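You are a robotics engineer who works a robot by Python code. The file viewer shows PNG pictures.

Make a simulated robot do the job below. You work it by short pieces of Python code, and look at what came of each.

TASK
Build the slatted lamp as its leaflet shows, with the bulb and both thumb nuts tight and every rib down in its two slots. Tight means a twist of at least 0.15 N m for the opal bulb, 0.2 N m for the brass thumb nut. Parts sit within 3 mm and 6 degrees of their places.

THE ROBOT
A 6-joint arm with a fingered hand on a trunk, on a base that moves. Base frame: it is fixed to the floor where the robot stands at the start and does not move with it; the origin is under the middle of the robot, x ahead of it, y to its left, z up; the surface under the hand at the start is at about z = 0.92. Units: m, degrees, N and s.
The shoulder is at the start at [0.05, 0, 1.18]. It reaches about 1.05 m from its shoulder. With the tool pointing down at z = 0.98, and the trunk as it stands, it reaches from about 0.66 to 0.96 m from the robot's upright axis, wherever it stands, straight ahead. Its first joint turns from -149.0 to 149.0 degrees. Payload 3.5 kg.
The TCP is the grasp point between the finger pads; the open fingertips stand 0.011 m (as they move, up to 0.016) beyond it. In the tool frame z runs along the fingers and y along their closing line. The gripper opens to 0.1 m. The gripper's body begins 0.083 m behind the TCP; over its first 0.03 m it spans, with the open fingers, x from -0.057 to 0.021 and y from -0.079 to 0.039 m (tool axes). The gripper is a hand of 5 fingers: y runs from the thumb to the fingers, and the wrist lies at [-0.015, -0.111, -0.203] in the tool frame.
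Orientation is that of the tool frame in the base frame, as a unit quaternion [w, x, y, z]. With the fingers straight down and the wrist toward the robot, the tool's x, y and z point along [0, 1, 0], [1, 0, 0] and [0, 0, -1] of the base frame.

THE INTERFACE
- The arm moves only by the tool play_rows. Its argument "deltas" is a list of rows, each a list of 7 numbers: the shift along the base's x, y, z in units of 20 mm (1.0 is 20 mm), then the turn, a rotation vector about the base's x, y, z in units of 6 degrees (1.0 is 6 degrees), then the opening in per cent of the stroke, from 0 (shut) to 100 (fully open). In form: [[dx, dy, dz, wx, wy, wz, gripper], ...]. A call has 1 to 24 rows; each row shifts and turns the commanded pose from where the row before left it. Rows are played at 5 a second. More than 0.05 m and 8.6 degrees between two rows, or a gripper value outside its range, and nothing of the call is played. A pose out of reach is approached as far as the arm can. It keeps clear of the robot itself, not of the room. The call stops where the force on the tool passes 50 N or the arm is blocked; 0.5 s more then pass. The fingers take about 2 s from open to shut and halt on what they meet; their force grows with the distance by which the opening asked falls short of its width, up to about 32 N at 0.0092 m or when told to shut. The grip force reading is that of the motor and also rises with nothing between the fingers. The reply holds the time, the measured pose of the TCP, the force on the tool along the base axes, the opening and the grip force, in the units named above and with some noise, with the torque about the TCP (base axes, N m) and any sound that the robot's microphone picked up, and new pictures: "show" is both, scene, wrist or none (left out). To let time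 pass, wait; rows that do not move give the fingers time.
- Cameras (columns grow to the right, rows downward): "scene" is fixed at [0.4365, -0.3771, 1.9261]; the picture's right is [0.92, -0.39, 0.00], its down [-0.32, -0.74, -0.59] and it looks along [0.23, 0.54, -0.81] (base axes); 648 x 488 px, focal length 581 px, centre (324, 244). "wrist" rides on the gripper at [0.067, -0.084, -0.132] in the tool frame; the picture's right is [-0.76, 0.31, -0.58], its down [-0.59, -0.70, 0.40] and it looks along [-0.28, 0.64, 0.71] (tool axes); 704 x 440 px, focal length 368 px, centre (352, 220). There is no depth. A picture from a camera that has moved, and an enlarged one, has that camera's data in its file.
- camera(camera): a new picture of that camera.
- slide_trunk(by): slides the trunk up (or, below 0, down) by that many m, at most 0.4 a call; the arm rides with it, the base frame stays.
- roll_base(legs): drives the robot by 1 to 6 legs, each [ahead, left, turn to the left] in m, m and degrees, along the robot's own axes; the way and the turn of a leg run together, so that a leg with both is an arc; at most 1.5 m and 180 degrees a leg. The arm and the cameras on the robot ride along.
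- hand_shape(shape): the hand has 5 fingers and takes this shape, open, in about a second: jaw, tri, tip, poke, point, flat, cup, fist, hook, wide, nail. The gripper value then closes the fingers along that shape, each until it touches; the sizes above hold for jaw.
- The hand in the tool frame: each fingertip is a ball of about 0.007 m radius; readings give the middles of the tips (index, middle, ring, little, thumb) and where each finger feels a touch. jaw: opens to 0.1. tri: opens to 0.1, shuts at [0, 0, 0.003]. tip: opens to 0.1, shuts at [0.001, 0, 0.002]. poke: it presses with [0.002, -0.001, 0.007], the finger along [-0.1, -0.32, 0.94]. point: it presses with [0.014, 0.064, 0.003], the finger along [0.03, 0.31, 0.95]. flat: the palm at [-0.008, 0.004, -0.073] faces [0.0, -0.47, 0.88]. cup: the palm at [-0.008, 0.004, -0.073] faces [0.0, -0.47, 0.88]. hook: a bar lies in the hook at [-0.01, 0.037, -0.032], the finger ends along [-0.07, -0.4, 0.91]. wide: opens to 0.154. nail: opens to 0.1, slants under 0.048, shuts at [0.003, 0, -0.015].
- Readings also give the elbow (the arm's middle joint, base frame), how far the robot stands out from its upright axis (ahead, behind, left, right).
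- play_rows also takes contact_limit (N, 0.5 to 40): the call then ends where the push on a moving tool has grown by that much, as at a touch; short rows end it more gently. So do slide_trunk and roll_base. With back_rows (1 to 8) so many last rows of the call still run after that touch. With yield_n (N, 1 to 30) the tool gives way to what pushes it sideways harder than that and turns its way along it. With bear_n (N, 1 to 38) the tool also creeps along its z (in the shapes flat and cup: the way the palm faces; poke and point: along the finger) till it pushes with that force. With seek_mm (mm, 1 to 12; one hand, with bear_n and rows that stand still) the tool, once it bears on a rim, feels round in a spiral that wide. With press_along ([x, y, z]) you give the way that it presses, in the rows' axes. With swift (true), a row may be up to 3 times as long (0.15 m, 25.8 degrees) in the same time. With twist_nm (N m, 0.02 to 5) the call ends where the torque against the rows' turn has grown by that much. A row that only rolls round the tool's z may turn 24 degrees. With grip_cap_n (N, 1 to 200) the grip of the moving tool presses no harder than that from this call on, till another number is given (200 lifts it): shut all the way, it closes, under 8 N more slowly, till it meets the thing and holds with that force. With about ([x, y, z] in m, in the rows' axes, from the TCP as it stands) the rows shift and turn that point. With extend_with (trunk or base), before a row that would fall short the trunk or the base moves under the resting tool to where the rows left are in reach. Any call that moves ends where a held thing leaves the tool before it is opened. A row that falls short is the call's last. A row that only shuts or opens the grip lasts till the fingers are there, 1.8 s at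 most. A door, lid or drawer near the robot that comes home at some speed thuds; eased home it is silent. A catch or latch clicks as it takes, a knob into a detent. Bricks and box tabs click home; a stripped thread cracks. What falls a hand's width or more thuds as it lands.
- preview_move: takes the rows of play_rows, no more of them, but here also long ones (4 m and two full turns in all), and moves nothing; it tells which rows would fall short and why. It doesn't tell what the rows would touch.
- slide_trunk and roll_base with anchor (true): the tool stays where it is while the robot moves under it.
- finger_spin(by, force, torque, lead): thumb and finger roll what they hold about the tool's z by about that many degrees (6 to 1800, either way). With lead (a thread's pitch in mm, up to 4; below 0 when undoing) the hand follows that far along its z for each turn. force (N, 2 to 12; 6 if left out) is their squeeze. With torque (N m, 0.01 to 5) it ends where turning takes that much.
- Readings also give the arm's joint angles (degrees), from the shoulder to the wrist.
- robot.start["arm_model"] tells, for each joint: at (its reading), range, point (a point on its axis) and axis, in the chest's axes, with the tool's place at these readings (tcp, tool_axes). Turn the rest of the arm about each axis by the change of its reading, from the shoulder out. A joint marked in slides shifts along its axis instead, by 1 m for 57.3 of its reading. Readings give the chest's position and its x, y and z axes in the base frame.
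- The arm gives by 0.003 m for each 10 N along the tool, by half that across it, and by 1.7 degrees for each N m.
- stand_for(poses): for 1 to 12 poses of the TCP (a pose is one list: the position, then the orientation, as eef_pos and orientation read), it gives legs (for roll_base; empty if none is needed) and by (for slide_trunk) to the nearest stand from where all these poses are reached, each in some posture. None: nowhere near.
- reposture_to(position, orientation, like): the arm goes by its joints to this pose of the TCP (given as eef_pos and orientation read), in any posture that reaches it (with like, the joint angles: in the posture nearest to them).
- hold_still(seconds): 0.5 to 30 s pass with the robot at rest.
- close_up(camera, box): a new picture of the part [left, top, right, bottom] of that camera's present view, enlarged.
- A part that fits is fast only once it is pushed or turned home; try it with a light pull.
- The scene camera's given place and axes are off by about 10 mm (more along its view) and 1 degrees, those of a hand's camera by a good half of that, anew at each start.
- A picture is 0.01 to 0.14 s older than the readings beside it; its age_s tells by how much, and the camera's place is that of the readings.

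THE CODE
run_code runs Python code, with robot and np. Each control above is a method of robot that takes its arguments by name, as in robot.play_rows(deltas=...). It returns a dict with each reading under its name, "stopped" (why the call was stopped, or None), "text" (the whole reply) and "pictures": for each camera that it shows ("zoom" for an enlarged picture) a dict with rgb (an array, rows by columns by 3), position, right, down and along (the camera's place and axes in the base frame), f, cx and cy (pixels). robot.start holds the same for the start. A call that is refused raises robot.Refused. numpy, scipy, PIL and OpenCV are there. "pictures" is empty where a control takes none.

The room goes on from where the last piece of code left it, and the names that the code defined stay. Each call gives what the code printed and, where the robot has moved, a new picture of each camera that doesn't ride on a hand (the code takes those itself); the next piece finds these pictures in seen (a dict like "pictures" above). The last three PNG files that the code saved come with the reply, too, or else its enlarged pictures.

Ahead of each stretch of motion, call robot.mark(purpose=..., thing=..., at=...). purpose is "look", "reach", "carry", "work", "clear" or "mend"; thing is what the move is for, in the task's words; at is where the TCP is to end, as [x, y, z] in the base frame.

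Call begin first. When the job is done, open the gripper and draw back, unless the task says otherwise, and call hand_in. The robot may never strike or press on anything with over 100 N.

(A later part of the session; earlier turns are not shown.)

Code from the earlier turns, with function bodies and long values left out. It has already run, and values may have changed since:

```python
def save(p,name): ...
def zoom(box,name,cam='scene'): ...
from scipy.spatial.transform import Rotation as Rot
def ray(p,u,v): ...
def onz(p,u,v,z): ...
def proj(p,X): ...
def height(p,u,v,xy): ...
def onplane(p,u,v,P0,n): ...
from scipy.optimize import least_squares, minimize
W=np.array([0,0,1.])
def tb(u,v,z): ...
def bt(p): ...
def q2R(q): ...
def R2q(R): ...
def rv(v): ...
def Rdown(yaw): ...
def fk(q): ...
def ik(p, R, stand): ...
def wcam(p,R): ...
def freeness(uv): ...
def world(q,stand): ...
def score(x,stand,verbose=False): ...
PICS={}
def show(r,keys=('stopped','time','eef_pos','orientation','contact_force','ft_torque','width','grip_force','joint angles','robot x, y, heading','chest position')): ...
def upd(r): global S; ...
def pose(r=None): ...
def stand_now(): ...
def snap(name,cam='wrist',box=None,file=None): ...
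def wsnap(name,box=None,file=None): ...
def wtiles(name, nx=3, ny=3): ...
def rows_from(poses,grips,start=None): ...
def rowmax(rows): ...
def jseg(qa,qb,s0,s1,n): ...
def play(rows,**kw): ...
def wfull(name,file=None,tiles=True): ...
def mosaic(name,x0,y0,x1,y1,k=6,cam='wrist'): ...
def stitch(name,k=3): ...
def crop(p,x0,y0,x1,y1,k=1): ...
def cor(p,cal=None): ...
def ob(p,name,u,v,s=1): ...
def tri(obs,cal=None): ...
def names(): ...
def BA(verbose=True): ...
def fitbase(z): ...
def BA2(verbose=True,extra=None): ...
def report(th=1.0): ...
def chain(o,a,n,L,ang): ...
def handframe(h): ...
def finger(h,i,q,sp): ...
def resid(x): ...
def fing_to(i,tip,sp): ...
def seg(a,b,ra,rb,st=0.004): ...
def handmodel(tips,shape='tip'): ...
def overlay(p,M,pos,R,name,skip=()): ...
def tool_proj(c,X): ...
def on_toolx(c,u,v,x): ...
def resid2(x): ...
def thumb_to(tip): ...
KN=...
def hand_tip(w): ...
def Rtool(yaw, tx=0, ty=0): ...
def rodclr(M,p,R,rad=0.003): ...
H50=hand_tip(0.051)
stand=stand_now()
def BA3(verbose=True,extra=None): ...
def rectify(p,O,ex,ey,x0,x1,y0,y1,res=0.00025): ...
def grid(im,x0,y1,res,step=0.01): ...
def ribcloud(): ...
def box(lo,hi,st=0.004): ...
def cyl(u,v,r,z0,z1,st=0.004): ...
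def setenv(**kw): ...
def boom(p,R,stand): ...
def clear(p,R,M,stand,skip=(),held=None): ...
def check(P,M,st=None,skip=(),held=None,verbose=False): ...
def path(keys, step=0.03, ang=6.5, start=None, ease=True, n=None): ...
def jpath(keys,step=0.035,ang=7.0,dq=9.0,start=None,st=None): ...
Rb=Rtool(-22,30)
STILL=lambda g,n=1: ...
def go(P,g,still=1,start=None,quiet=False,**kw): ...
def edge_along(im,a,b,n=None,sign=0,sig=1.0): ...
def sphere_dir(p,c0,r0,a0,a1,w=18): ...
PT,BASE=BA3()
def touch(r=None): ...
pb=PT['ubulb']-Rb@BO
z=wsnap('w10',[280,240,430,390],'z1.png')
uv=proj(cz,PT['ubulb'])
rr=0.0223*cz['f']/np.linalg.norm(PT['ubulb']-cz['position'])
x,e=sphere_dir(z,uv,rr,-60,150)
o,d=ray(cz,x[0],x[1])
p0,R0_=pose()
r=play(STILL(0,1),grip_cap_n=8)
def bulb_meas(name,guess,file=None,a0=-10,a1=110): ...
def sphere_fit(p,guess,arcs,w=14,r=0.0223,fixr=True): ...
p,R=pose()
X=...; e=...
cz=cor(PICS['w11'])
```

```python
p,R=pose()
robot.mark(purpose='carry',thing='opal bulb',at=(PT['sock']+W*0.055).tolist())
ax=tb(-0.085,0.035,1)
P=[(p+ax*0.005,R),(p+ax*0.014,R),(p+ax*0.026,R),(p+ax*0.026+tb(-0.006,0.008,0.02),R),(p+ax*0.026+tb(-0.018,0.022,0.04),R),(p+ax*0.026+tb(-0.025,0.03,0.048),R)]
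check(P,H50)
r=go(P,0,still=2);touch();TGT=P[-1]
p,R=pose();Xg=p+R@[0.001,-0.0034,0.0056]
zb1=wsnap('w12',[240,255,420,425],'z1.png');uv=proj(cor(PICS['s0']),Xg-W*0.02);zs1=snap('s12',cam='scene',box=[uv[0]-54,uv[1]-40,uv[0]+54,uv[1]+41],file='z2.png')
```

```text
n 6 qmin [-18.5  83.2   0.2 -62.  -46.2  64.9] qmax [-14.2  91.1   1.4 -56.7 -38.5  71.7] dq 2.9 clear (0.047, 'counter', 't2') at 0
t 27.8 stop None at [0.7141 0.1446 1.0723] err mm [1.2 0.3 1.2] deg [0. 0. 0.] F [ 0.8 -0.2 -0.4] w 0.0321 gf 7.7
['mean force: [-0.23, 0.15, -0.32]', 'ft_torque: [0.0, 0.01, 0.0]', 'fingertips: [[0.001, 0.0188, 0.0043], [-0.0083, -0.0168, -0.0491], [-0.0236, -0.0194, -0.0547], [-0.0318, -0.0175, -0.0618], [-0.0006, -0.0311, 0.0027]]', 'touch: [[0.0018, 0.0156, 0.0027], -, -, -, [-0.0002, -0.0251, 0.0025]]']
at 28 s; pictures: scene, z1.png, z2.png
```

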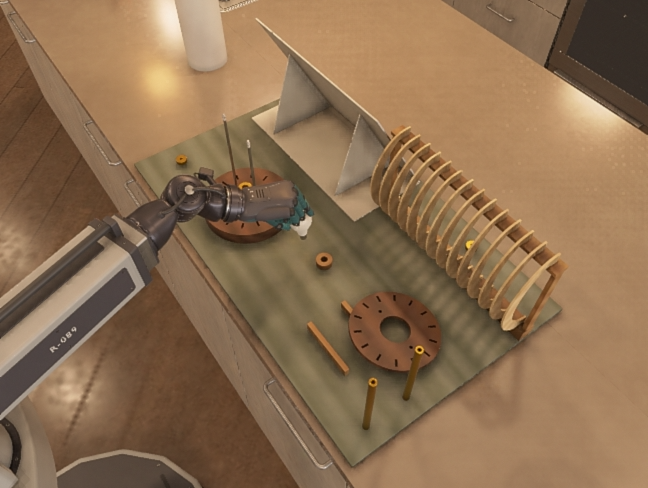

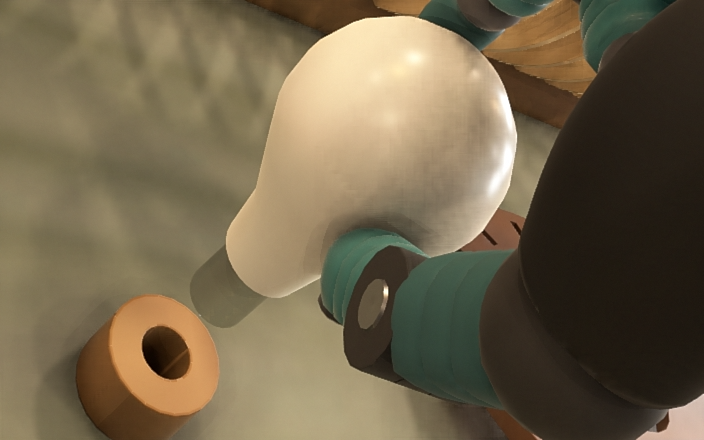

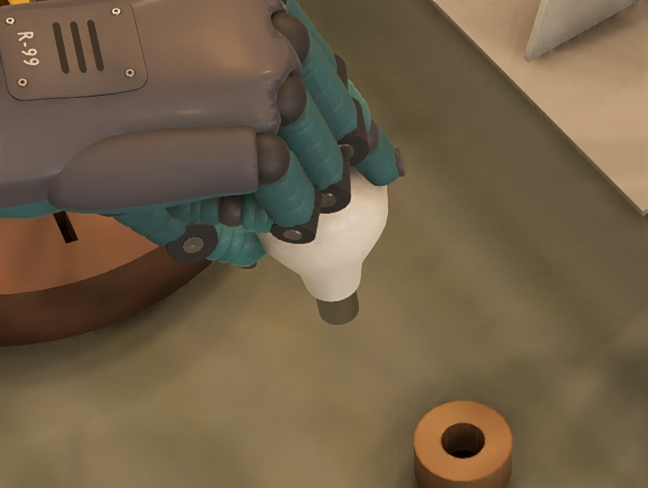

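```python
def sd_cyl(X,C,a,r,h0,h1):
    d=X-C;h=d@a;rad=np.linalg.norm(d-h[...,None]*a,axis=-1);q1=rad-r;q2=np.maximum(h0-h,h-h1)
    return np.minimum(np.maximum(q1,q2),0)+np.hypot(np.maximum(q1,0),np.maximum(q2,0))
def sil_cyl(c,pts,C,a,r,h0,h1,span=0.04,n=321):
    out=[]
    for uv in pts:
        o,d=ray(c,*uv);t0=(C+a*(h0+h1)/2-o)@d;X=o+np.outer(t0+np.linspace(-span,span,n),d);out.append(sd_cyl(X,C,a,r,h0,h1).min())
    return np.array(out)
def sil_sph(c,pts,C,r):
    return np.array([np.linalg.norm(np.cross(ray(c,*uv)[1],C-c['position']))-r for uv in pts])
cw=cor(zb1);cs_=cor(zs1)
X,e=sphere_fit(zb1,Xg,[(-45,35),(80,150)],w=20);print(bt(X),R.T@(X-p),e)
def f(x):
    C=x[:3]/1000;a=tb(x[3]/100,x[4]/100,-1);a/=np.linalg.norm(a);rn_,hn,rc_,hc=x[5:]/1000
    return np.r_[(C-X)*3,sil_cyl(cw,[(222,245),(205,263),(193,279),(191,292),(195,307),(206,320),(220,327),(232,326),(248,313),(262,299)],C,a,rc_,0.03,hc),
      sil_cyl(cw,[(228,230),(227,250),(237,272),(255,290),(275,297)],C,a,rn_,0.03,hn),
      0.6*sil_cyl(cs_,[(318,302),(319,312),(325,320),(338,324),(351,320),(358,310),(357,296)],C,a,rc_,0.03,hc),0.6*sil_sph(cs_,[(388,205),(386,222),(258,237)],C,0.0223)]*1000
s=least_squares(f,np.r_[X*1000,8,-3,9,44,6.5,60],diff_step=1e-4,x_scale=1);print(s.x,s.fun.round(2))
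Cb=s.x[:3]/1000;ab=tb(s.x[3]/100,s.x[4]/100,-1);ab/=np.linalg.norm(ab);BUL=s.x[5:]/1000
Cb_t=R.T@(Cb-p);ab_t=R.T@ab;print(Cb_t,ab_t,'tilt',np.degrees(np.arccos(-ab[2])))
```

```text
[0.7126 0.1477 1.0634] [ 0.0023 -0.0067  0.0064] 0.08114258061900186
[ 665.3335  294.8931 1063.4197    9.1058   -4.0861    8.5734   40.8421    6.6441   56.4157] [ 0.22 -0.06 -0.01  0.23 -0.11 -0.22 -0.09  0.12  0.1   0.19  0.19  0.07 -0.22  0.1  -0.06 -0.12 -0.06  0.13 -0.25 -0.02 -0.16 -0.11 -0.07 -0.06  0.06  0.27
  0.35 -0.53]
[ 0.0023 -0.0067  0.0064] [-0.0037 -0.4185  0.9082] tilt 5.69958654589202
at 28 s; pictures: none, as the robot has not moved
```

```python
def cmd_pos():
    p,R=pose();ft=p+np.array(S['fingertips'])@R.T;out=[]
    for d in (0,0.00033,0.00067):
        r=robot.preview_move(deltas=[[d/0.02]*3+[0,0,0,50]]);k=[k for k in r if k.startswith('fingertips at')][0]
        out.append((np.array(r[k])-d-ft).mean(0))
    return p+np.mean(out,0)
print('cmd-meas',bt(cmd_pos()-pose()[0])*1000)
def hand_now(shape='tip'):
    M,l=handmodel(np.array(S['fingertips']),shape)
    if shape in('tip','nail'): M=np.r_[M,KN[1:]];l=np.r_[l,['k']*3]
    k=(l=='palm')&(M[:,0]-M[:,3]<-0.059);M[k,0]=-0.059+M[k,3];return M,l
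def align(R,a_t,target=-W):
    a=R@a_t;v=np.cross(a,target);n=np.linalg.norm(v)
    return R if n<1e-9 else Rot.from_rotvec(v/n*np.arctan2(n,a@target)).as_matrix()@R
HN=hand_now();SK=PT['sock'].copy();RODS=[np.array([0.6937,0.2865]),np.array([0.6927,0.3794])];ZROD=1.169
setenv(rodA=cyl(*RODS[0],0.003,0.96,ZROD),rodB=cyl(*RODS[1],0.003,0.96,ZROD),base=np.r_[cyl(0.6932,0.333,0.098,0.925,0.9616),cyl(0.6932,0.333,0.015,0.96,1.0014)])
for yaw in range(-60,-14,5):
    R_=align(Rtool(yaw,25),ab_t);p_=SK+W*0.05-R_@Cb_t;print(yaw,[(round(c[0]*1000,1),str(c[1])) for c in rodclr(HN,p_,R_)],ik(p_,R_,stand)[0].round(0))
```

```text
cmd-meas [-0.0278  0.0881 -0.2925]
-60 [(np.float64(8.0), 'k'), (np.float64(-0.8), 'palm')] [-39.  91.   0.  11. -62. -99.  94.]
-55 [(np.float64(8.1), 'k'), (np.float64(2.6), 'palm')] [-39.  91.   0.  10. -62. -95.  91.]
-50 [(np.float64(8.7), 'k'), (np.float64(5.9), 'palm')] [-39.  91.   0.   9. -62. -90.  89.]
-45 [(np.float64(6.0), 'k'), (np.float64(8.8), 'palm')] [-39.  92.   0.   9. -62. -86.  86.]
-40 [(np.float64(3.1), 'k'), (np.float64(11.5), 'palm')] [-39.  92.   0.   8. -61. -81.  84.]
-35 [(np.float64(0.7), 'k'), (np.float64(14.0), 'palm')] [-38.  92.   0.   7. -60. -76.  81.]
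-30 [(np.float64(-1.0), 'k'), (np.float64(16.2), 'palm')] [-38.  92.   0.   6. -59. -71.  78.]
-25 [(np.float64(-1.4), 'k'), (np.float64(18.1), 'palm')] [-37.  92.   0.   5. -58. -66.  75.]
-20 [(np.float64(-0.5), 'k'), (np.float64(20.0), 'palm')] [-36.  92.   0.   4. -56. -61.  71.]
-15 [(np.float64(-3.2), 'k'), (np.float64(21.9), 'palm')] [-35.  92.   0.   4. -54. -56.  67.]
at 28 s; pictures: scene
```

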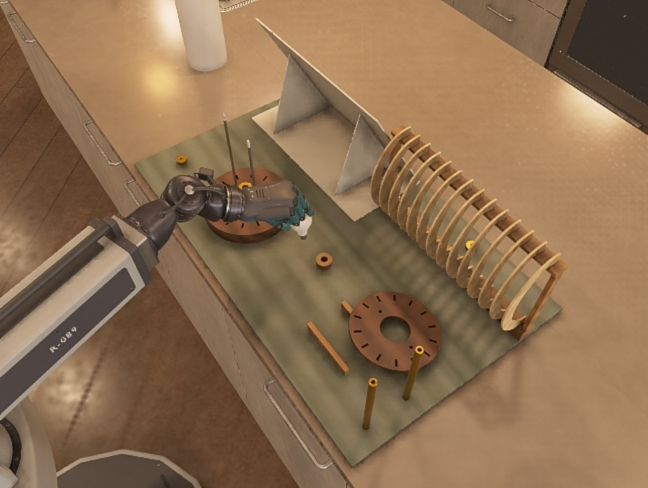

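```python
p,R=pose();uv=proj(cor(PICS['s0']),p+R@[-0.015,-0.04,-0.08])
big=mosaic('s13',int(uv[0]-105),int(uv[1]-50),int(uv[0]+60),int(uv[1]+45),cam='scene');save(big,'z1.png')
overlay(big,HN,p,R,'z2.png')
```

```text
at 28 s; pictures: z1.png, z2.png
```

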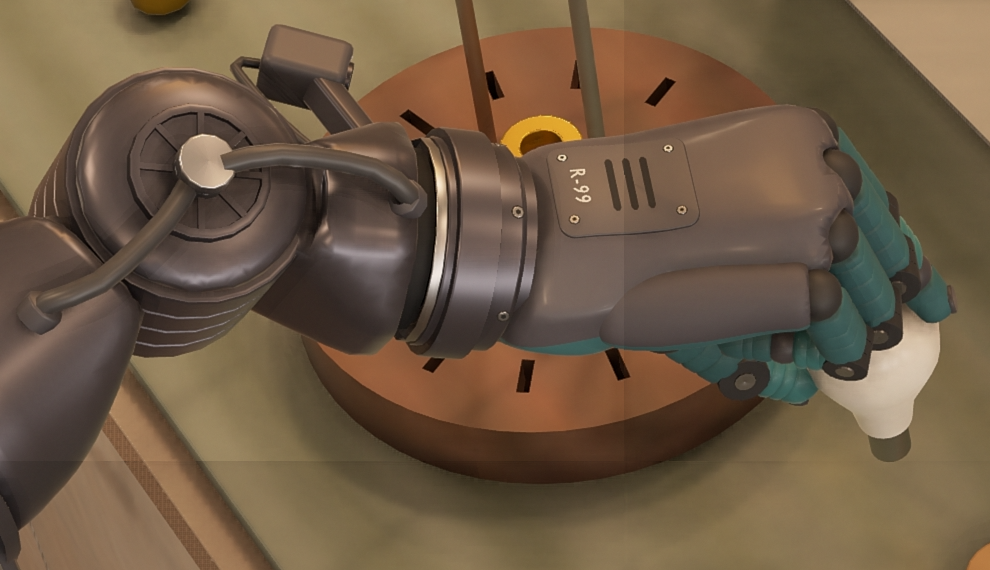

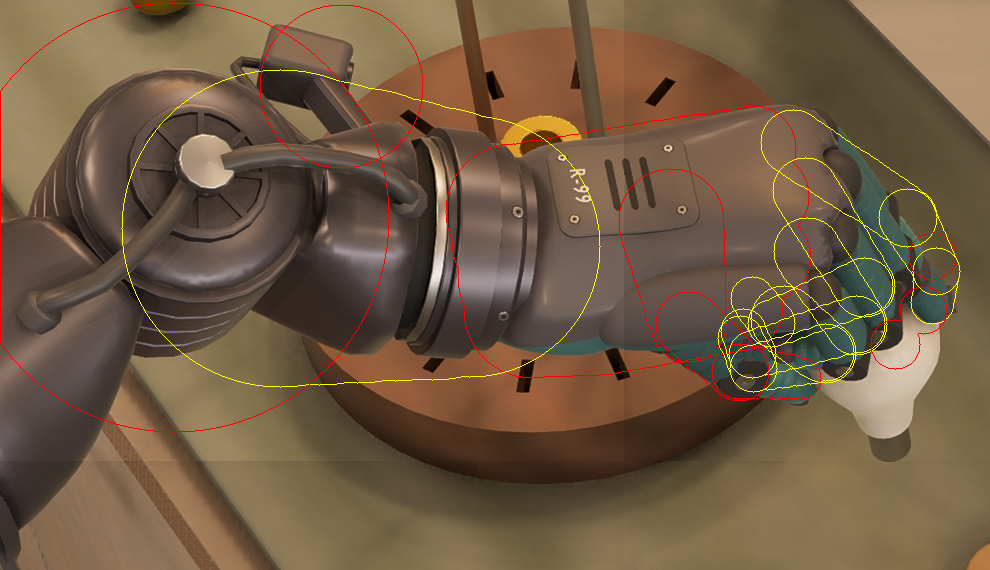

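```python
cz=cor(big)
def on_toolx(c,u,v,x):
    pos,R=pose();X=onplane(c,u,v,pos+R[:,0]*x,R[:,0]);return (R.T@(X-pos)*1000).round(1)
print([on_toolx(cz,*a) for a in [(845,372,-0.049),(882,339,-0.037),(899,290,-0.02),(822,295,-0.048),(842,240,-0.032),(843,180,-0.012)]])
KN[1:]=[[-0.012,0.030,-0.027,0.008],[-0.030,0.022,-0.029,0.008],[-0.043,0.014,-0.037,0.008]];HN=hand_now()
def bulbpose(c,yaw):
    R_=align(Rtool(yaw,25),ab_t);return (np.asarray(c)-R_@Cb_t,R_)
HB=np.concatenate([Cb_t+0.0223*Rot.random(150,random_state=0).apply([0,0,1]),[Cb_t+ab_t*0.0564]])
hov=bulbpose(SK+W*(0.0564+0.007),-42)
P=path([bulbpose(tb(0.645,0.225,1.078),-36),bulbpose(tb(0.622,0.30,1.08),-41),bulbpose(tb(0.652,0.336,1.075),-42),hov],step=0.026)
Q,C=check(P,HN,held=HB,verbose=True)
```

```text
[array([-49. ,   5.2, -45. ]), array([-37. ,  15.7, -36. ]), array([-20. ,  23.7, -32.3]), array([-48. ,  18.8, -78.4]), array([-32. ,  28.7, -77. ]), array([-12. ,  34.1, -77.6])]
[0.7017 0.1541 1.0752] [-20.5  91.9   0.    0.1 -57.2 -50.3  66.3] (0.072, 'rodA', 'cam')
[0.6828 0.1711 1.0796] [-23.9  93.    0.    0.1 -57.8 -57.1  68.8] (0.0817, 'rodA', 'palm')
[0.6663 0.1896 1.0832] [-27.3  93.9   0.    0.3 -58.3 -63.7  71.3] (0.0714, 'rodA', 'palm')
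[0.6528 0.2092 1.0857] [-30.5  94.6   0.    0.8 -58.6 -70.   73.7] (0.0597, 'rodA', 'held')
[0.6422 0.2302 1.087 ] [-33.4  95.    0.    1.4 -59.  -75.1  76.1] (0.0498, 'rodA', 'held')
[0.6323 0.2542 1.0879] [-36.5  95.    0.    2.1 -60.  -79.1  78.5] (0.0437, 'rodA', 'held')
[0.625  0.2788 1.0884] [-39.3  94.9   0.    2.9 -60.7 -82.9  80.8] (0.0432, 'rodA', 'f00')
[0.6238 0.3013 1.0885] [-41.3  94.8   0.    3.9 -61.2 -85.7  82.5] (0.0419, 'rodA', 'f01')
[0.639  0.3249 1.086 ] [-42.1  94.3   0.    5.5 -61.3 -86.6  83.6] (0.0344, 'rodA', 'f01')
[0.6595 0.332  1.0822] [-41.3  93.8   0.    6.7 -61.3 -86.   83.8] (0.0254, 'base', 'held')
[0.6833 0.3306 1.0762] [-39.7  93.1   0.    7.7 -61.2 -84.3  83.6] (0.0099, 'base', 'held')
[0.6941 0.329  1.0733] [-39.   92.8   0.    8.1 -61.2 -83.5  83.5] (0.0076, 'base', 'held')
n 12 qmin [-42.1  91.9   0.1 -61.3 -86.6  66.3] qmax [-20.5  95.    8.1 -57.2 -50.3  83.8] dq 6.7 clear (0.0076, 'base', 'held') at 11
at 28 s; pictures: none, as the robot has not moved
```

```python
def cmd_start():
    return (cmd_pos(),pose()[1])
r=go(P,0,still=2,start=cmd_start());touch();print('cmd-meas',bt(cmd_pos()-pose()[0])*1000)
zb1=wsnap('w14',[215,255,415,425],'z1.png');zs1=snap('s14',cam='scene',box=[195,135,303,216],file='z2.png')
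```

```text
t 30.8 stop None at [0.6934 0.3284 1.0716] err mm [-0.8 -0.6 -1.7] deg [-0.04  0.17  0.3 ] F [0.9 0.1 0.2] w 0.0313 gf 8.2
['mean force: [0.03, 0.31, -0.33]', 'ft_torque: [0.01, 0.01, -0.02]', 'fingertips: [[0.001, 0.0188, 0.0043], [-0.0083, -0.0168, -0.0491], [-0.0236, -0.0194, -0.0547], [-0.0318, -0.0175, -0.0618], [0.0007, -0.0318, 0.0029]]', 'touch: [[0.0005, 0.0152, 0.0038], -, -, -, [0.0012, -0.0253, 0.0042]]']
cmd-meas [0.6216 0.6574 1.6479]
at 31 s; pictures: scene, z1.png, z2.png
```

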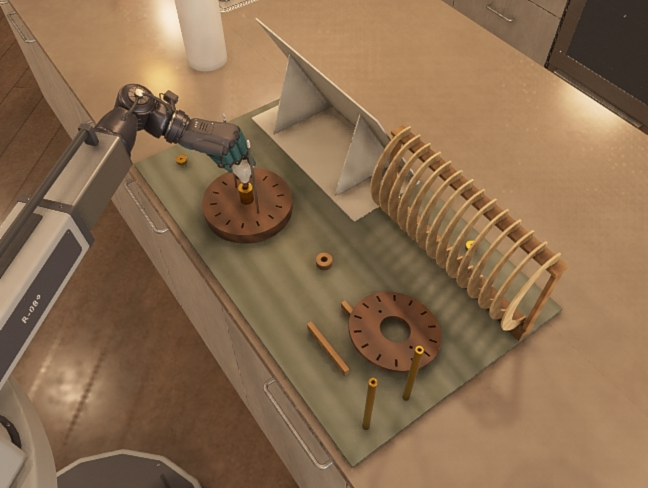

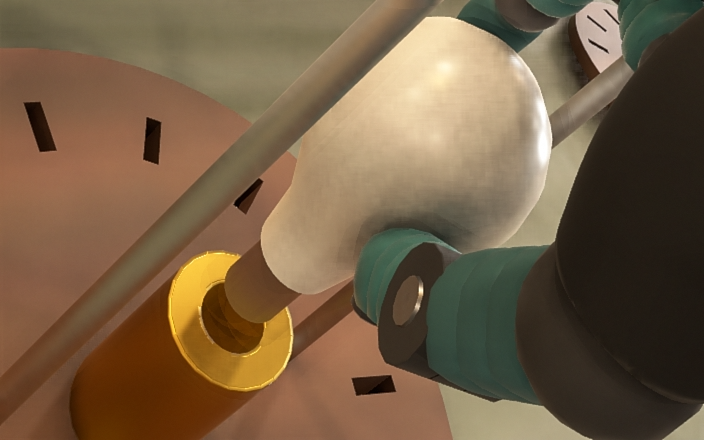

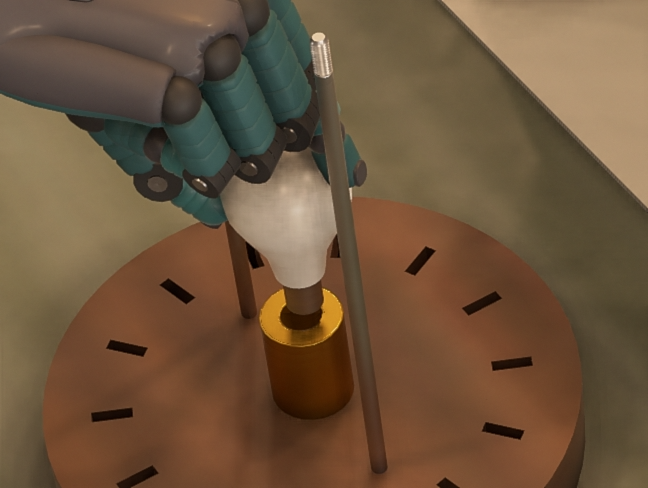

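```python
p,R=pose();cw=cor(zb1);cs_=cor(zs1)
def circ_fit(c,pts,C0,r=None,z=None):
    D=[ray(c,*uv) for uv in pts]
    def f(x):
        zz=x[2] if z is None else z*1000;rr=x[3] if r is None else r*1000
        return np.array([np.linalg.norm((o*1000+d*(zz-o[2]*1000)/d[2])[:2]-x[:2])-rr for o,d in D]+[(x[2]-C0[2]*1000)*1e-3,(x[3]-10)*1e-4])
    s=least_squares(f,np.r_[np.array(C0)*1000,10]);return s.x/1000,abs(s.fun).max()
x,e=circ_fit(cw,[(211,251),(183,265),(169,295),(175,335),(200,373),(240,391),(272,382),(292,345),(288,310)],SK,z=SK[2]);print('socket (wrist)',bt(x[:3]),x[3],e,'model',bt(SK));SKw=x[:3]
X,e=sphere_fit(zb1,p+R@Cb_t,[(-45,30),(80,95)],w=14);print(bt(X),R.T@(X-p),e)
def f(x):
    C=x[:3]/1000;a=tb(x[3]/100,x[4]/100,-1);a/=np.linalg.norm(a);rn_,hn,rc_,hc=BUL
    return np.r_[(C-X)*0.5,sil_sph(cw,[(440,16),(520,57),(551,145),(535,208),(505,242)],C,0.0223),sil_cyl(cw,[(250,250),(233,267),(225,285),(229,301),(240,315),(254,323),(267,321),(283,309),(296,297)],C,a,rc_,0.03,hc),
      sil_cyl(cw,[(263,228),(262,248),(271,271),(288,288),(308,294)],C,a,rn_,0.03,hn),
      sil_cyl(cs_,[(285,292),(286,304),(292,311),(305,315),(318,311),(323,303),(322,288)],C,a,rc_,0.03,hc),sil_sph(cs_,[(222,200),(228,222)],C,0.0223)]*1000
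s=least_squares(f,np.r_[X*1000,0.5,0.5],diff_step=1e-4);print(s.x,s.fun.round(2))
Cb=s.x[:3]/1000;ab=tb(s.x[3]/100,s.x[4]/100,-1);ab/=np.linalg.norm(ab)
print('in tool',R.T@(Cb-p),R.T@ab,'cap end - socket',bt(Cb+ab*BUL[3]-SK)*1000,'centre',bt(Cb-SK)*1000)
```

```text
socket (wrist) [0.6925 0.3319 1.0014] 0.01494904816358968 0.23293467890645658 model [0.6932 0.333  1.0014]
[0.6934 0.3313 1.0653] [ 0.0022 -0.0044  0.0049] 0.09091814837622683
[ 608.2863  469.8071 1065.1059    0.8605    0.7467] [ 0.28 -0.28 -0.1  -0.01 -0.01 -0.03  0.39  0.32 -0.12 -0.37  0.02  0.11  0.08  0.28  0.14  0.17 -0.    0.07  0.03  0.18  0.25  0.23 -0.64 -0.28 -0.69 -0.39
 -0.03  0.05  0.38 -0.52 -0.02]
in tool [ 0.002  -0.0038  0.0054] [ 0.0101 -0.4156  0.9095] cap end - socket [ 1.1204 -1.8963  7.3415] centre [ 0.635  -2.3176 63.7535]
at 31 s; pictures: none, as the robot has not moved
```

```python
print({k:proj(cw,PT[f'b{k}']).round(0).tolist() for k in range(14)})
def shifted(c,d):
    q=dict(c);q['position']=c['position']+np.asarray(d[:3])/1000
    if len(d)>3:
        M=rv(d[3:6]);q['right']=M@c['right'];q['down']=M@c['down'];q['along']=M@c['along']
    return q
sockpts=[(211,251),(183,265),(169,295),(175,335),(200,373),(240,391),(272,382),(292,345),(288,310)]
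slots={}
for uv in [(40,127),(152,141),(374,385)]:
    k=int(np.argmin([np.linalg.norm(proj(cw,PT[f'b{k}'])-uv) for k in range(14)]));slots[k]=uv
print(slots)
def g(x):
    c=shifted(cw,x[5:8]);C=x[:3]/1000;a=tb(x[3]/100,x[4]/100,-1);a/=np.linalg.norm(a);rn_,hn,rc_,hc=BUL
    return np.r_[np.r_[sil_sph(c,[(440,16),(520,57),(551,145),(535,208),(505,242)],C,0.0223),(C-X-x[5:8]/1000)*0.5,sil_cyl(c,[(250,250),(233,267),(225,285),(229,301),(240,315),(254,323),(267,321),(283,309),(296,297)],C,a,rc_,0.03,hc),
      sil_cyl(c,[(263,228),(262,248),(271,271),(288,288),(308,294)],C,a,rn_,0.03,hn),
      sil_cyl(cs_,[(285,292),(286,304),(292,311),(305,315),(318,311),(323,303),(322,288)],C,a,rc_,0.03,hc),sil_sph(cs_,[(222,200),(228,222)],C,0.0223),
      [np.linalg.norm(onz(c,*uv,SK[2])-SK)-0.0149 for uv in sockpts]]*1000,np.concatenate([(proj(c,PT[f'b{k}'])-uv)*0.2 for k,uv in slots.items()])]
s=least_squares(g,np.r_[X*1000,0.5,0.5,0.5,0.5,0.5],diff_step=1e-4);print(s.x,s.fun.round(2))
Cb=s.x[:3]/1000;ab=tb(s.x[3]/100,s.x[4]/100,-1);ab/=np.linalg.norm(ab);OFF=s.x[5:8]/1000
print('cam shift',bt(OFF)*1000,'cap end - socket',bt(Cb+ab*BUL[3]-SK)*1000,'centre',bt(Cb-SK)*1000)
```

```text
{0: [36.0, 125.0], 1: [-85.0, 162.0], 2: [-196.0, 263.0], 3: [-260.0, 435.0], 4: [-230.0, 644.0], 5: [-94.0, 808.0], 6: [95.0, 854.0], 7: [257.0, 786.0], 8: [353.0, 656.0], 9: [386.0, 514.0], 10: [371.0, 383.0], 11: [321.0, 274.0], 12: [245.0, 191.0], 13: [149.0, 139.0]}
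{0: (40, 127), 13: (152, 141), 10: (374, 385)}
[ 608.6972  470.8771 1064.6326    1.0838    0.3682    0.8973    0.6405   -0.7099] [ 0.13  0.05 -0.13  0.18  0.05  0.04 -0.06  0.02 -0.   -0.27  0.01 -0.02 -0.04  0.11 -0.03  0.01 -0.16  0.13  0.01  0.06  0.08  0.01 -0.27  0.12 -0.23 -0.1
  0.08 -0.1   0.02 -0.31  0.33  0.09  0.08  0.05 -0.3  -0.08 -0.01 -0.   -0.01 -0.09 -0.04 -0.05  0.09 -0.07  0.21 -0.05]
cam shift [ 1.0124  0.4364 -0.7099] cap end - socket [ 1.8741 -1.1509  6.8681] centre [ 1.2627 -1.3586 63.2801]
at 31 s; pictures: none, as the robot has not moved
```

```python
p,R=pose();Cb_t=R.T@(Cb-p);ab_t=R.T@ab
R1=align(R,ab_t);C1=SK+W*(BUL[3]+0.002);p1=C1-R1@Cb_t
r=go(path([(p1,R1)],n=2),0,still=2);touch();print('cmd-meas',bt(cmd_pos()-pose()[0])*1000)
p,R=pose();print('cap-socket',bt(p+R@(Cb_t+ab_t*BUL[3])-SK)*1000)
zb1=wsnap('w15',[215,255,415,425],'z1.png');zs1=snap('s15',cam='scene',box=[195,135,303,216],file='z2.png')
```

```text
t 31.7 stop None at [0.6936 0.3295 1.0678] err mm [ 1.4 -0.3  1. ] deg [-0.05  0.04 -0.62] F [-0.6 -0.8 -0.2] w 0.0318 gf 8.0
['mean force: [-0.36, -0.04, -0.41]', 'ft_torque: [-0.03, 0.04, -0.02]', 'fingertips: [[0.0003, 0.0192, 0.0039], [-0.0083, -0.0168, -0.0491], [-0.0236, -0.0194, -0.0547], [-0.0318, -0.0175, -0.0618], [0.0016, -0.0317, 0.0029]]', 'touch: [[0.0006, 0.0154, 0.0043], -, -, -, [0.0025, -0.0256, 0.0043]]']
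cmd-meas [-0.913   0.8167  0.523 ]
cap-socket [ 1.4079 -0.3741  3.0377]
at 32 s; pictures: scene, z1.png, z2.png
```

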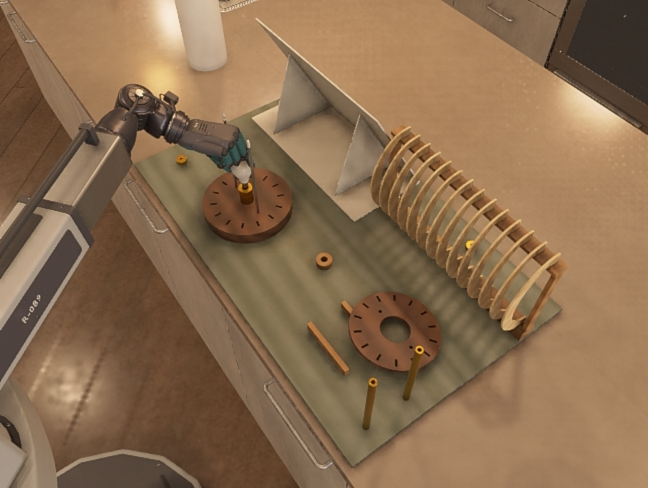

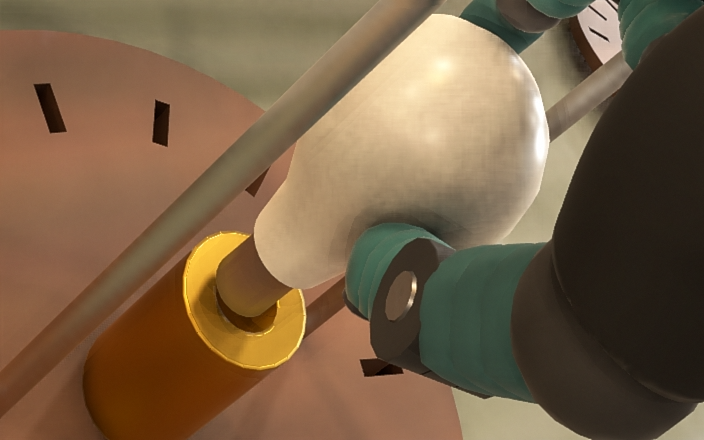

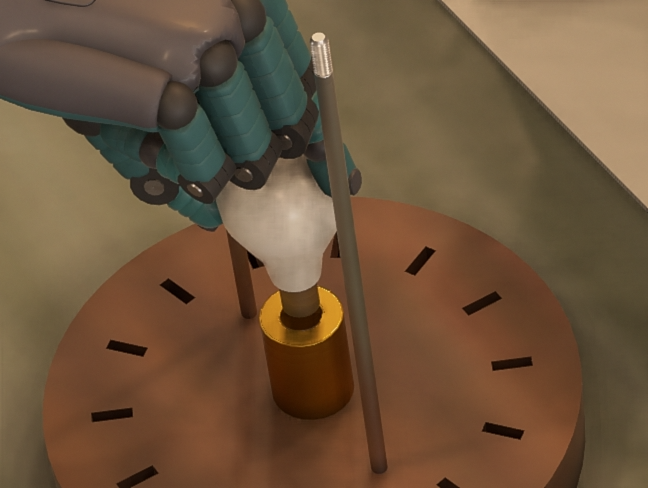

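```python
p,R=pose();cw=cor(zb1);cs_=cor(zs1)
X,e=sphere_fit(zb1,p+R@Cb_t,[(-45,30),(80,95)],w=14)
sockpts=[(226,232),(198,245),(183,275),(190,315),(214,351),(254,369),(285,360),(305,323),(302,291)];slots={0:(50,108),13:(162,123)}
def g(x):
    c=shifted(cw,x[5:8]);C=x[:3]/1000;a=tb(x[3]/100,x[4]/100,-1);a/=np.linalg.norm(a);rn_,hn,rc_,hc=BUL
    return np.r_[np.r_[(C-X-x[5:8]/1000)*[1,1,1],sil_cyl(c,[(240,244),(223,262),(216,281),(221,297),(232,310),(246,317),(259,315),(275,303),(290,290)],C,a,rc_,0.03,hc),
      sil_cyl(c,[(256,222),(255,243),(264,266),(281,283),(300,289)],C,a,rn_,0.03,hn),
      sil_cyl(cs_,[(281,295),(282,308),(289,316),(301,319),(314,316),(319,308),(318,292)],C,a,rc_,0.03,hc),sil_sph(cs_,[(218,203),(224,225)],C,0.0223),
      [np.linalg.norm(onz(c,*uv,SK[2])-SK)-0.0149 for uv in sockpts]]*1000,np.concatenate([(proj(c,PT[f'b{k}'])-uv)*0.2 for k,uv in slots.items()])]
s=least_squares(g,np.r_[X*1000,0.5,0.5,0.5,0.5,0.5],diff_step=1e-4);print(s.x,abs(s.fun).max())
Cb=s.x[:3]/1000;ab=tb(s.x[3]/100,s.x[4]/100,-1);ab/=np.linalg.norm(ab);OFF=s.x[5:8]/1000
off=Cb+ab*BUL[3]-SK;print('cam shift',bt(OFF)*1000,'cap end - socket',bt(off)*1000,'centre',bt(Cb-SK)*1000)
Cb_t=R.T@(Cb-p);ab_t=R.T@ab
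if np.linalg.norm(off[:2])<0.002:
    p1=p-off*[1,1,0]
    P=[(p1-W*d,R) for d in (0.001,0.004,0.007,0.010,0.013,0.016)]
    r=go(P,0,still=0,contact_limit=2.5);touch();p,R=pose();print('cap-socket',bt(p+R@(Cb_t+ab_t*BUL[3])-SK)*1000)
    zb1=wsnap('w16',[215,255,415,425],'z1.png');zs1=snap('s16',cam='scene',box=[195,135,303,216],file='z2.png')
```

```text
[ 608.4733  468.6125 1059.7209    1.408    10.654    -1.8424    6.0164    7.0938] 2.635824386186404
cam shift [-0.5294  6.2699  7.0938] cap end - socket [1.3551 2.4514 2.2757] centre [ 0.5654 -3.5247 58.3685]
at 32 s; pictures: none, as the robot has not moved
```

```python
def g2(x):
    c=shifted(cw,x[5:8]);C=x[:3]/1000
    return np.r_[g(x)[3:],sil_sph(c,[(438,14),(518,55),(549,143),(533,206),(502,240)],C,0.0223)*1000]
s=least_squares(g2,np.r_[(p+R@Cb_t)*1000*0+(SK+W*0.059)*1000,0.5,0.5,0.5,0.5,0.5],diff_step=1e-4);print(s.x,abs(s.fun).max())
Cb=s.x[:3]/1000;ab=tb(s.x[3]/100,s.x[4]/100,-1);ab/=np.linalg.norm(ab);OFF=s.x[5:8]/1000
off=Cb+ab*BUL[3]-SK;print('cam shift',bt(OFF)*1000,'cap end - socket',bt(off)*1000,'centre',bt(Cb-SK)*1000)
Cb_t=R.T@(Cb-p);ab_t=R.T@ab
if np.linalg.norm(off[:2])<0.002 and abs(s.fun).max()<0.6:
    p1=p-off*[1,1,0]
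    P=[(p1-W*d,R) for d in (0.001,0.004,0.007,0.010,0.013,0.016)]
    r=go(P,0,still=0,contact_limit=2.5);touch();p,R=pose();print('cap-socket',bt(p+R@(Cb_t+ab_t*BUL[3])-SK)*1000)
    zb1=wsnap('w16',[215,255,415,425],'z1.png');zs1=snap('s16',cam='scene',box=[195,135,303,216],file='z2.png')
```

```text
[ 607.6762  472.3809 1060.0346    1.9217    2.9969    2.0561    0.5601    0.1543] 0.2958965719707687
cam shift [2.128  0.1129 0.1543] cap end - socket [1.666  2.0167 2.3022] centre [ 0.5826  0.327  58.6821]
at 32 s; pictures: none, as the robot has not moved
```

```python
p1=p-tb(0.0015,0.0020,0)
P=[(p1-W*d,R) for d in (0.0,0.002,0.005,0.008,0.011,0.014)]
r=go(P,0,still=0,contact_limit=2.5);touch();p,R=pose();print('cap-socket',bt(p+R@(Cb_t+ab_t*BUL[3])-SK)*1000)
zb1=wsnap('w16',[215,255,415,425],'z1.png');zs1=snap('s16',cam='scene',box=[195,135,303,216],file='z2.png')
```

```text
t 33.5 stop stopped in row 6: the force on the tool changed by as much as was asked; the commanded pose now lies on the row's line, as far along as the tool got at [0.6918 0.3275 1.0588] err mm [-0.3  0.   5. ] deg [0.08 0.03 0.07] F [ 2.5  2.3 -0.5] w 0.0318 gf 7.7
['ft_torque: [-0.02, -0.03, 0.0]', 'fingertips: [[0.0003, 0.0192, 0.0039], [-0.0083, -0.0168, -0.0491], [-0.0236, -0.0194, -0.0547], [-0.0318, -0.0175, -0.0618], [0.0017, -0.0308, 0.0033]]', 'touch: [[0.001, 0.0153, 0.0044], -, -, -, [0.0017, -0.0255, 0.0044]]', "stopped in row 6: the force on the tool changed by as much as was asked; the commanded pose now lies on the row's line, as far along as the tool got"]
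cap-socket [-0.128   0.1383 -6.6903]
at 33 s; pictures: scene, z1.png, z2.png
```

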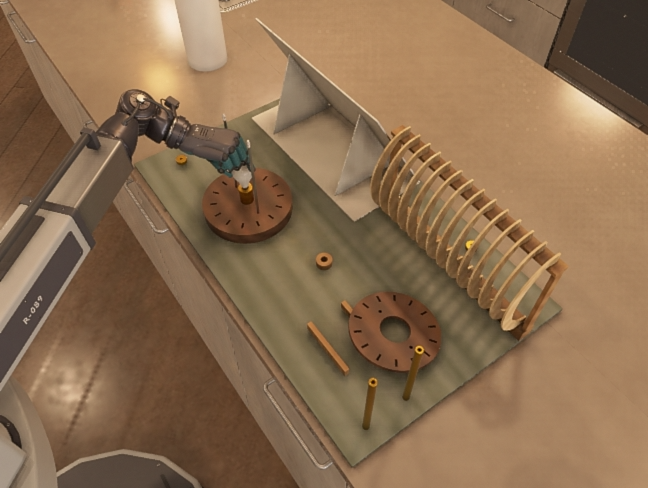

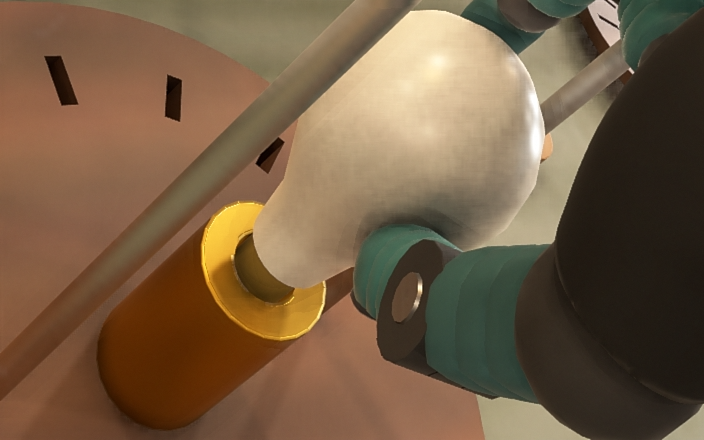

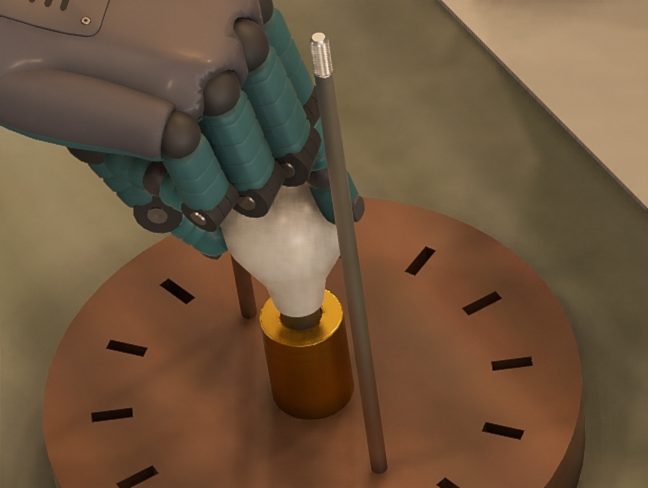

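```python
def meanF(r=None):
    r=r or S;return bt(np.array(r.get('mean force',r['contact_force'])))
def nudge(d,g=0,still=3,n=1,w=(0,0,0),**kw):
    rows=[list(map(float,np.r_[tb(*d)/20/n,tb(*w)/6/n,g]))]*n+STILL(g,still);p0=pose()[0];r=play(rows,**kw)
    print('t',r['time'],r['stopped'],'moved',(bt(pose()[0]-p0)*1000).round(1),'at',bt(pose()[0]),'F',meanF(r).round(1),'T',bt(np.array(r['ft_torque'])).round(2),'w',r['width'],'gf',r['grip_force']);return r
robot.mark(purpose='work',thing='opal bulb',at=(p-W*0.008).tolist())
r=nudge((0.8,0.8,-1.5));touch();print('cmd-meas',bt(cmd_pos()-pose()[0])*1000)
zs1=snap('s17',cam='scene',box=[195,135,303,216],file='z2.png');zb1=wsnap('w17',[215,255,415,425],'z1.png')
```

```text
t 34.3 None moved [ 0.   0.5 -0.5] at [0.6918 0.328  1.0583] F [ 2.9 -0.3  1.9] T [-0.   -0.06  0.02] w 0.0316 gf 8.1
['mean force: [2.89, 0.33, 1.89]', 'ft_torque: [0.01, -0.06, 0.02]', 'fingertips: [[-0.0003, 0.0195, 0.0035], [-0.0083, -0.0168, -0.0491], [-0.0236, -0.0194, -0.0547], [-0.0318, -0.0175, -0.0618], [0.0017, -0.0308, 0.0033]]', 'touch: [[0.0005, 0.0146, 0.0045], -, -, -, [0.002, -0.025, 0.004]]']
cmd-meas [ 0.2594  1.0082 -0.7106]
at 34 s; pictures: scene, z2.png, z1.png
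```

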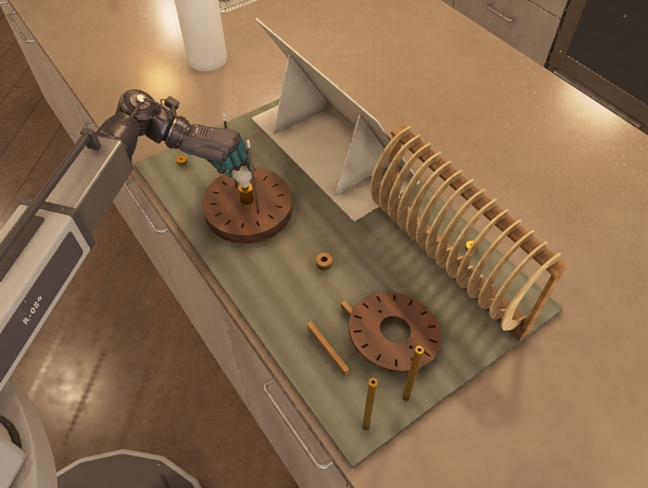

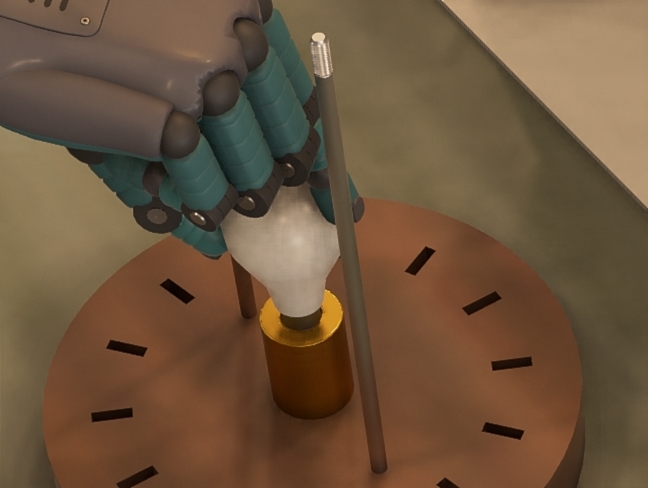

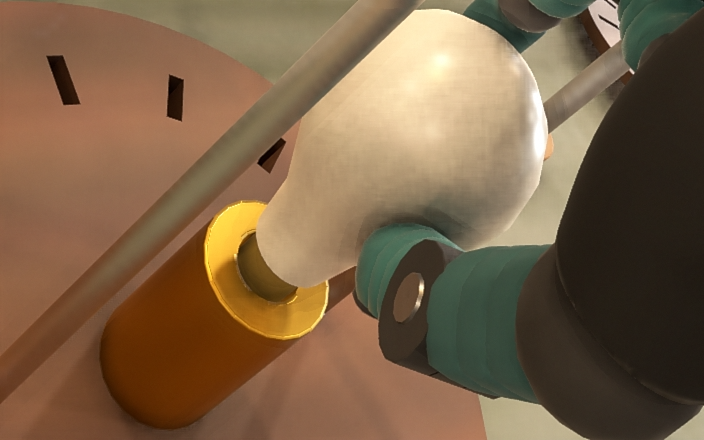

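```python
p0,R0_=pose()
r=upd(robot.finger_spin(by=20,force=6,lead=2.8));print(r['text'])
p,R=pose();print('moved',bt(p-p0)*1000,bt(np.degrees(Rot.from_matrix(R@R0_.T).as_rotvec())))
zs1=snap('s18',cam='scene',box=[195,135,303,216],file='z2.png');zb1=wsnap('w18',[215,255,415,425],'z1.png')
```

```text
time: 39.3
eef_pos: [0.6069, 0.4678, 1.0573]
orientation: [0.185, 0.846, 0.489, 0.1]
contact_force: [0.2, 0.2, 1.0]
ft_torque: [0.02, -0.03, -0.03]
width: 0.0388
grip_force: 0.0
shape: tip
fingertips: [[0.0067, 0.0248, 0.0048], [-0.0078, -0.014, -0.0385], [-0.0234, -0.0176, -0.0443], [-0.0329, -0.0156, -0.0541], [-0.005, -0.0329, 0.0035]]
joint angles: [-38.8, 91.6, 0.0, 8.1, -60.7, -83.4, 84.0]
elbow: [0.3779, 0.4664, 1.1962]
trunk travel left (down, up): [-0.675, 0.035]
robot x, y, heading: [-0.0019, 0.0459, 12.5]
stands out: [0.713, 0.327, 0.454, 0.31]
chest position: [0.0004, 0.0524, 1.1796]
chest axes: [[0.9766, 0.2153, 0.0008], [-0.2153, 0.9766, -0.0015], [-0.0011, 0.0013, 1.0]]
fingers rolled: 19.0
strokes: 2
moved [ 0.2113  0.9774 -1.    ] [-0.1342  0.0492 -0.1297]
at 40 s; pictures: scene, z2.png, z1.png
```

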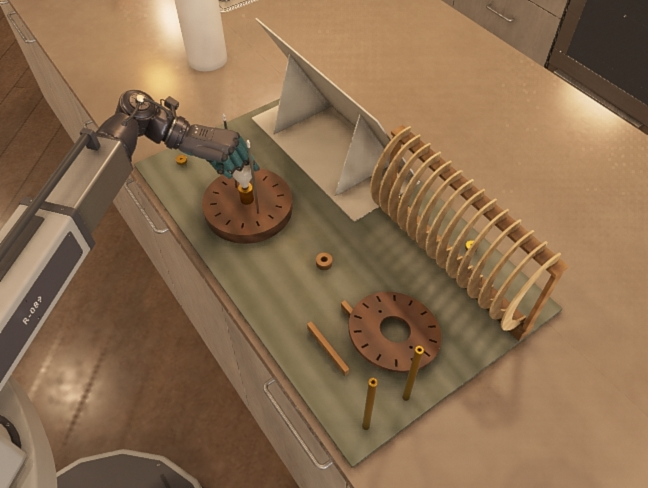

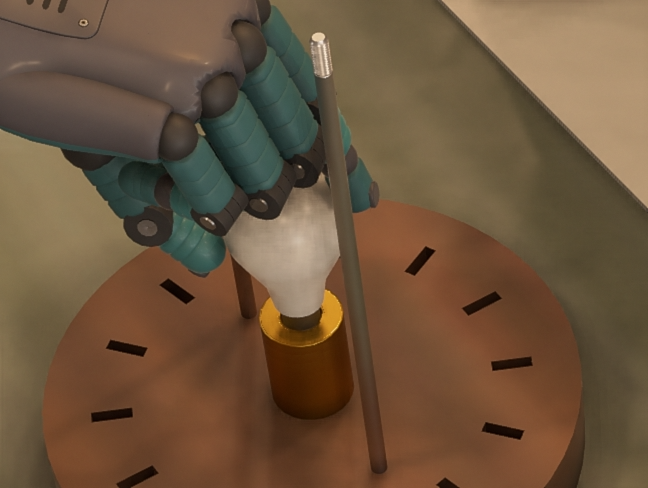

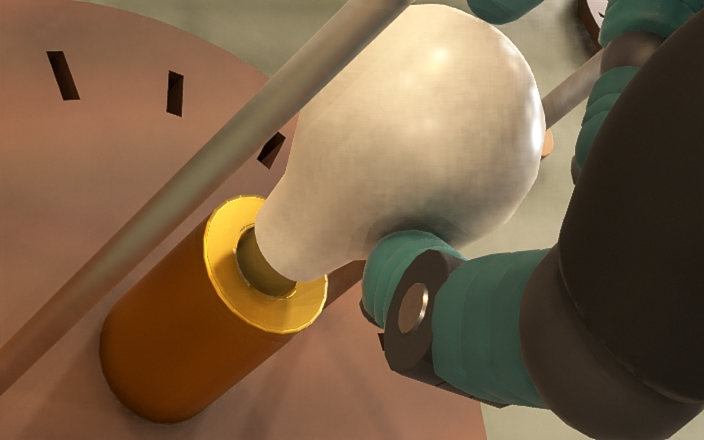

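```python
def neck_h(name,file=None):
    z=snap(name,cam='scene',box=[195,135,303,216],file=file);im=np.asarray(z['rgb']).astype(np.float32)
    e,_=edge_along(im,(299.5,298),(302,335),sign=-1);c=cor(z)
    dirv=(c['position']-SK)*[1,1,0];dirv/=np.linalg.norm(dirv);X=height(c,*e,SK+dirv*BUL[0]);return round((X[2]-SK[2])*1000,2),e.round(1)
print('neck over rim',neck_h('s19'));p0,R0_=pose();print('bulb in tool',R0_.T@(SK+W*0.0497-p0))
r=upd(robot.finger_spin(by=360,force=6,lead=2.8,torque=0.1));print(r['text'])
p,R=pose();print('moved',bt(p-p0)*1000);print('neck over rim',neck_h('s20','z2.png'))
zb1=wsnap('w20',[215,255,415,425],'z1.png')
```

```text
neck over rim (np.float64(7.94), array([300.8, 317.4]))
bulb in tool [ 0.0038 -0.0042  0.0049]
time: 69.7
eef_pos: [0.6087, 0.4686, 1.0558]
orientation: [0.185, 0.846, 0.489, 0.1]
contact_force: [-0.4, -0.5, -0.1]
mean force: [-1.2, -0.63, 0.17]
ft_torque: [-0.05, 0.01, -0.02]
width: 0.0433
grip_force: 0.1
shape: tip
fingertips: [[0.005, 0.0255, 0.0046], [-0.0084, -0.0119, -0.0358], [-0.0231, -0.0169, -0.0424], [-0.0333, -0.0151, -0.0519], [-0.005, -0.0329, 0.0035]]
joint angles: [-38.7, 91.4, 0.0, 8.2, -60.7, -83.2, 84.1]
elbow: [0.3765, 0.4734, 1.1923]
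trunk travel left (down, up): [-0.675, 0.035]
robot x, y, heading: [-0.0019, 0.0459, 12.5]
stands out: [0.714, 0.327, 0.454, 0.31]
chest position: [0.0004, 0.0524, 1.1796]
chest axes: [[0.9766, 0.2152, 0.0008], [-0.2152, 0.9766, -0.0015], [-0.0011, 0.0013, 1.0]]
fingers rolled: 357.0
strokes: 13
moved [ 1.9284  0.4015 -1.5   ]
neck over rim (np.float64(3.99), array([301.3, 325.1]))
at 70 s; pictures: scene, z2.png, z1.png
```

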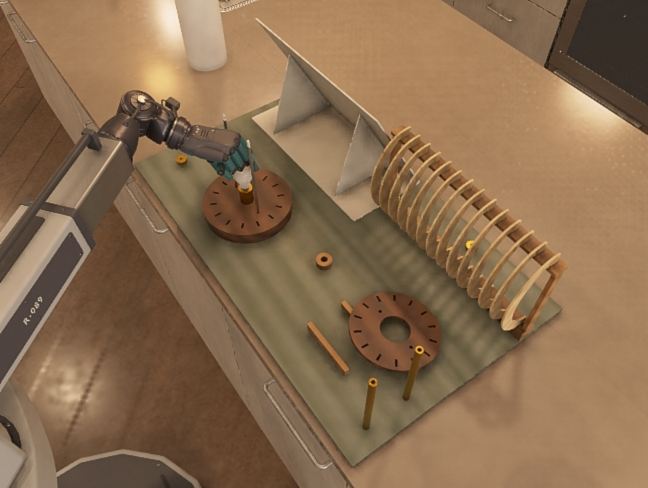

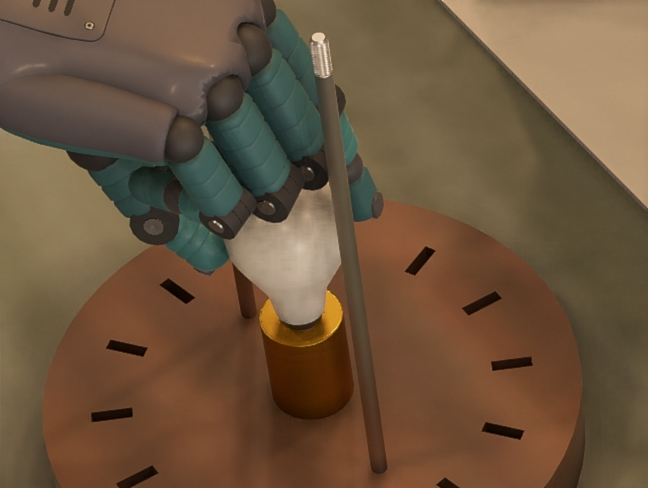

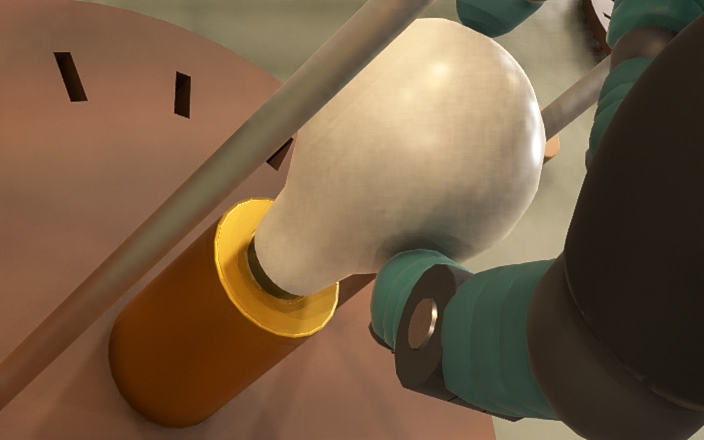

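```python
p,R=pose();Cc_=SK+W*(BUL[1]+0.004);print('bulb in tool',R.T@(Cc_-p))
p1=Cc_-W*0.001-R@[0.001,-0.003,0.005];print(bt(p1-p))
r=go([(p1,R)],S['width']*1000,still=1)
r=upd(robot.finger_spin(by=360,force=5,lead=3));print(r['text'].split('chest axes')[1]);show(r)
print('neck over rim',neck_h('s21','z2.png'));zb1=wsnap('w21',[215,255,415,425],'z1.png')
```

```text
bulb in tool [ 0.0022 -0.0067  0.0075]
[-0.0009  0.0024 -0.0048]
t 70.6 stop None at [0.6922 0.3309 1.0503] err mm [-0.9 -0.9 -0.7] deg [0. 0. 0.] F [-1.6  0.  -0.4] w 0.0367 gf 0.0
: [[0.9766, 0.2152, 0.0007], [-0.2152, 0.9766, -0.0015], [-0.001, 0.0013, 1.0]]
fingers rolled: 358.0
strokes: 13
{'stopped': None, 'time': 99.2, 'eef_pos': [0.6083, 0.4685, 1.0481], 'orientation': [0.185, 0.846, 0.489, 0.1], 'contact_force': [-0.5, -0.2, 0.0], 'ft_torque': [0.03, 0.01, 0.01], 'width': 0.0331, 'grip_force': 0.0, 'joint angles': [-38.8, 90.7, 0.0, 8.3, -60.8, -83.0, 84.7], 'robot x, y, heading': [-0.0019, 0.0459, 12.5], 'chest position': [0.0004, 0.0524, 1.1796]}
neck over rim (np.float64(0.01), array([301.8, 332.8]))
at 99 s; pictures: scene, z2.png, z1.png
```

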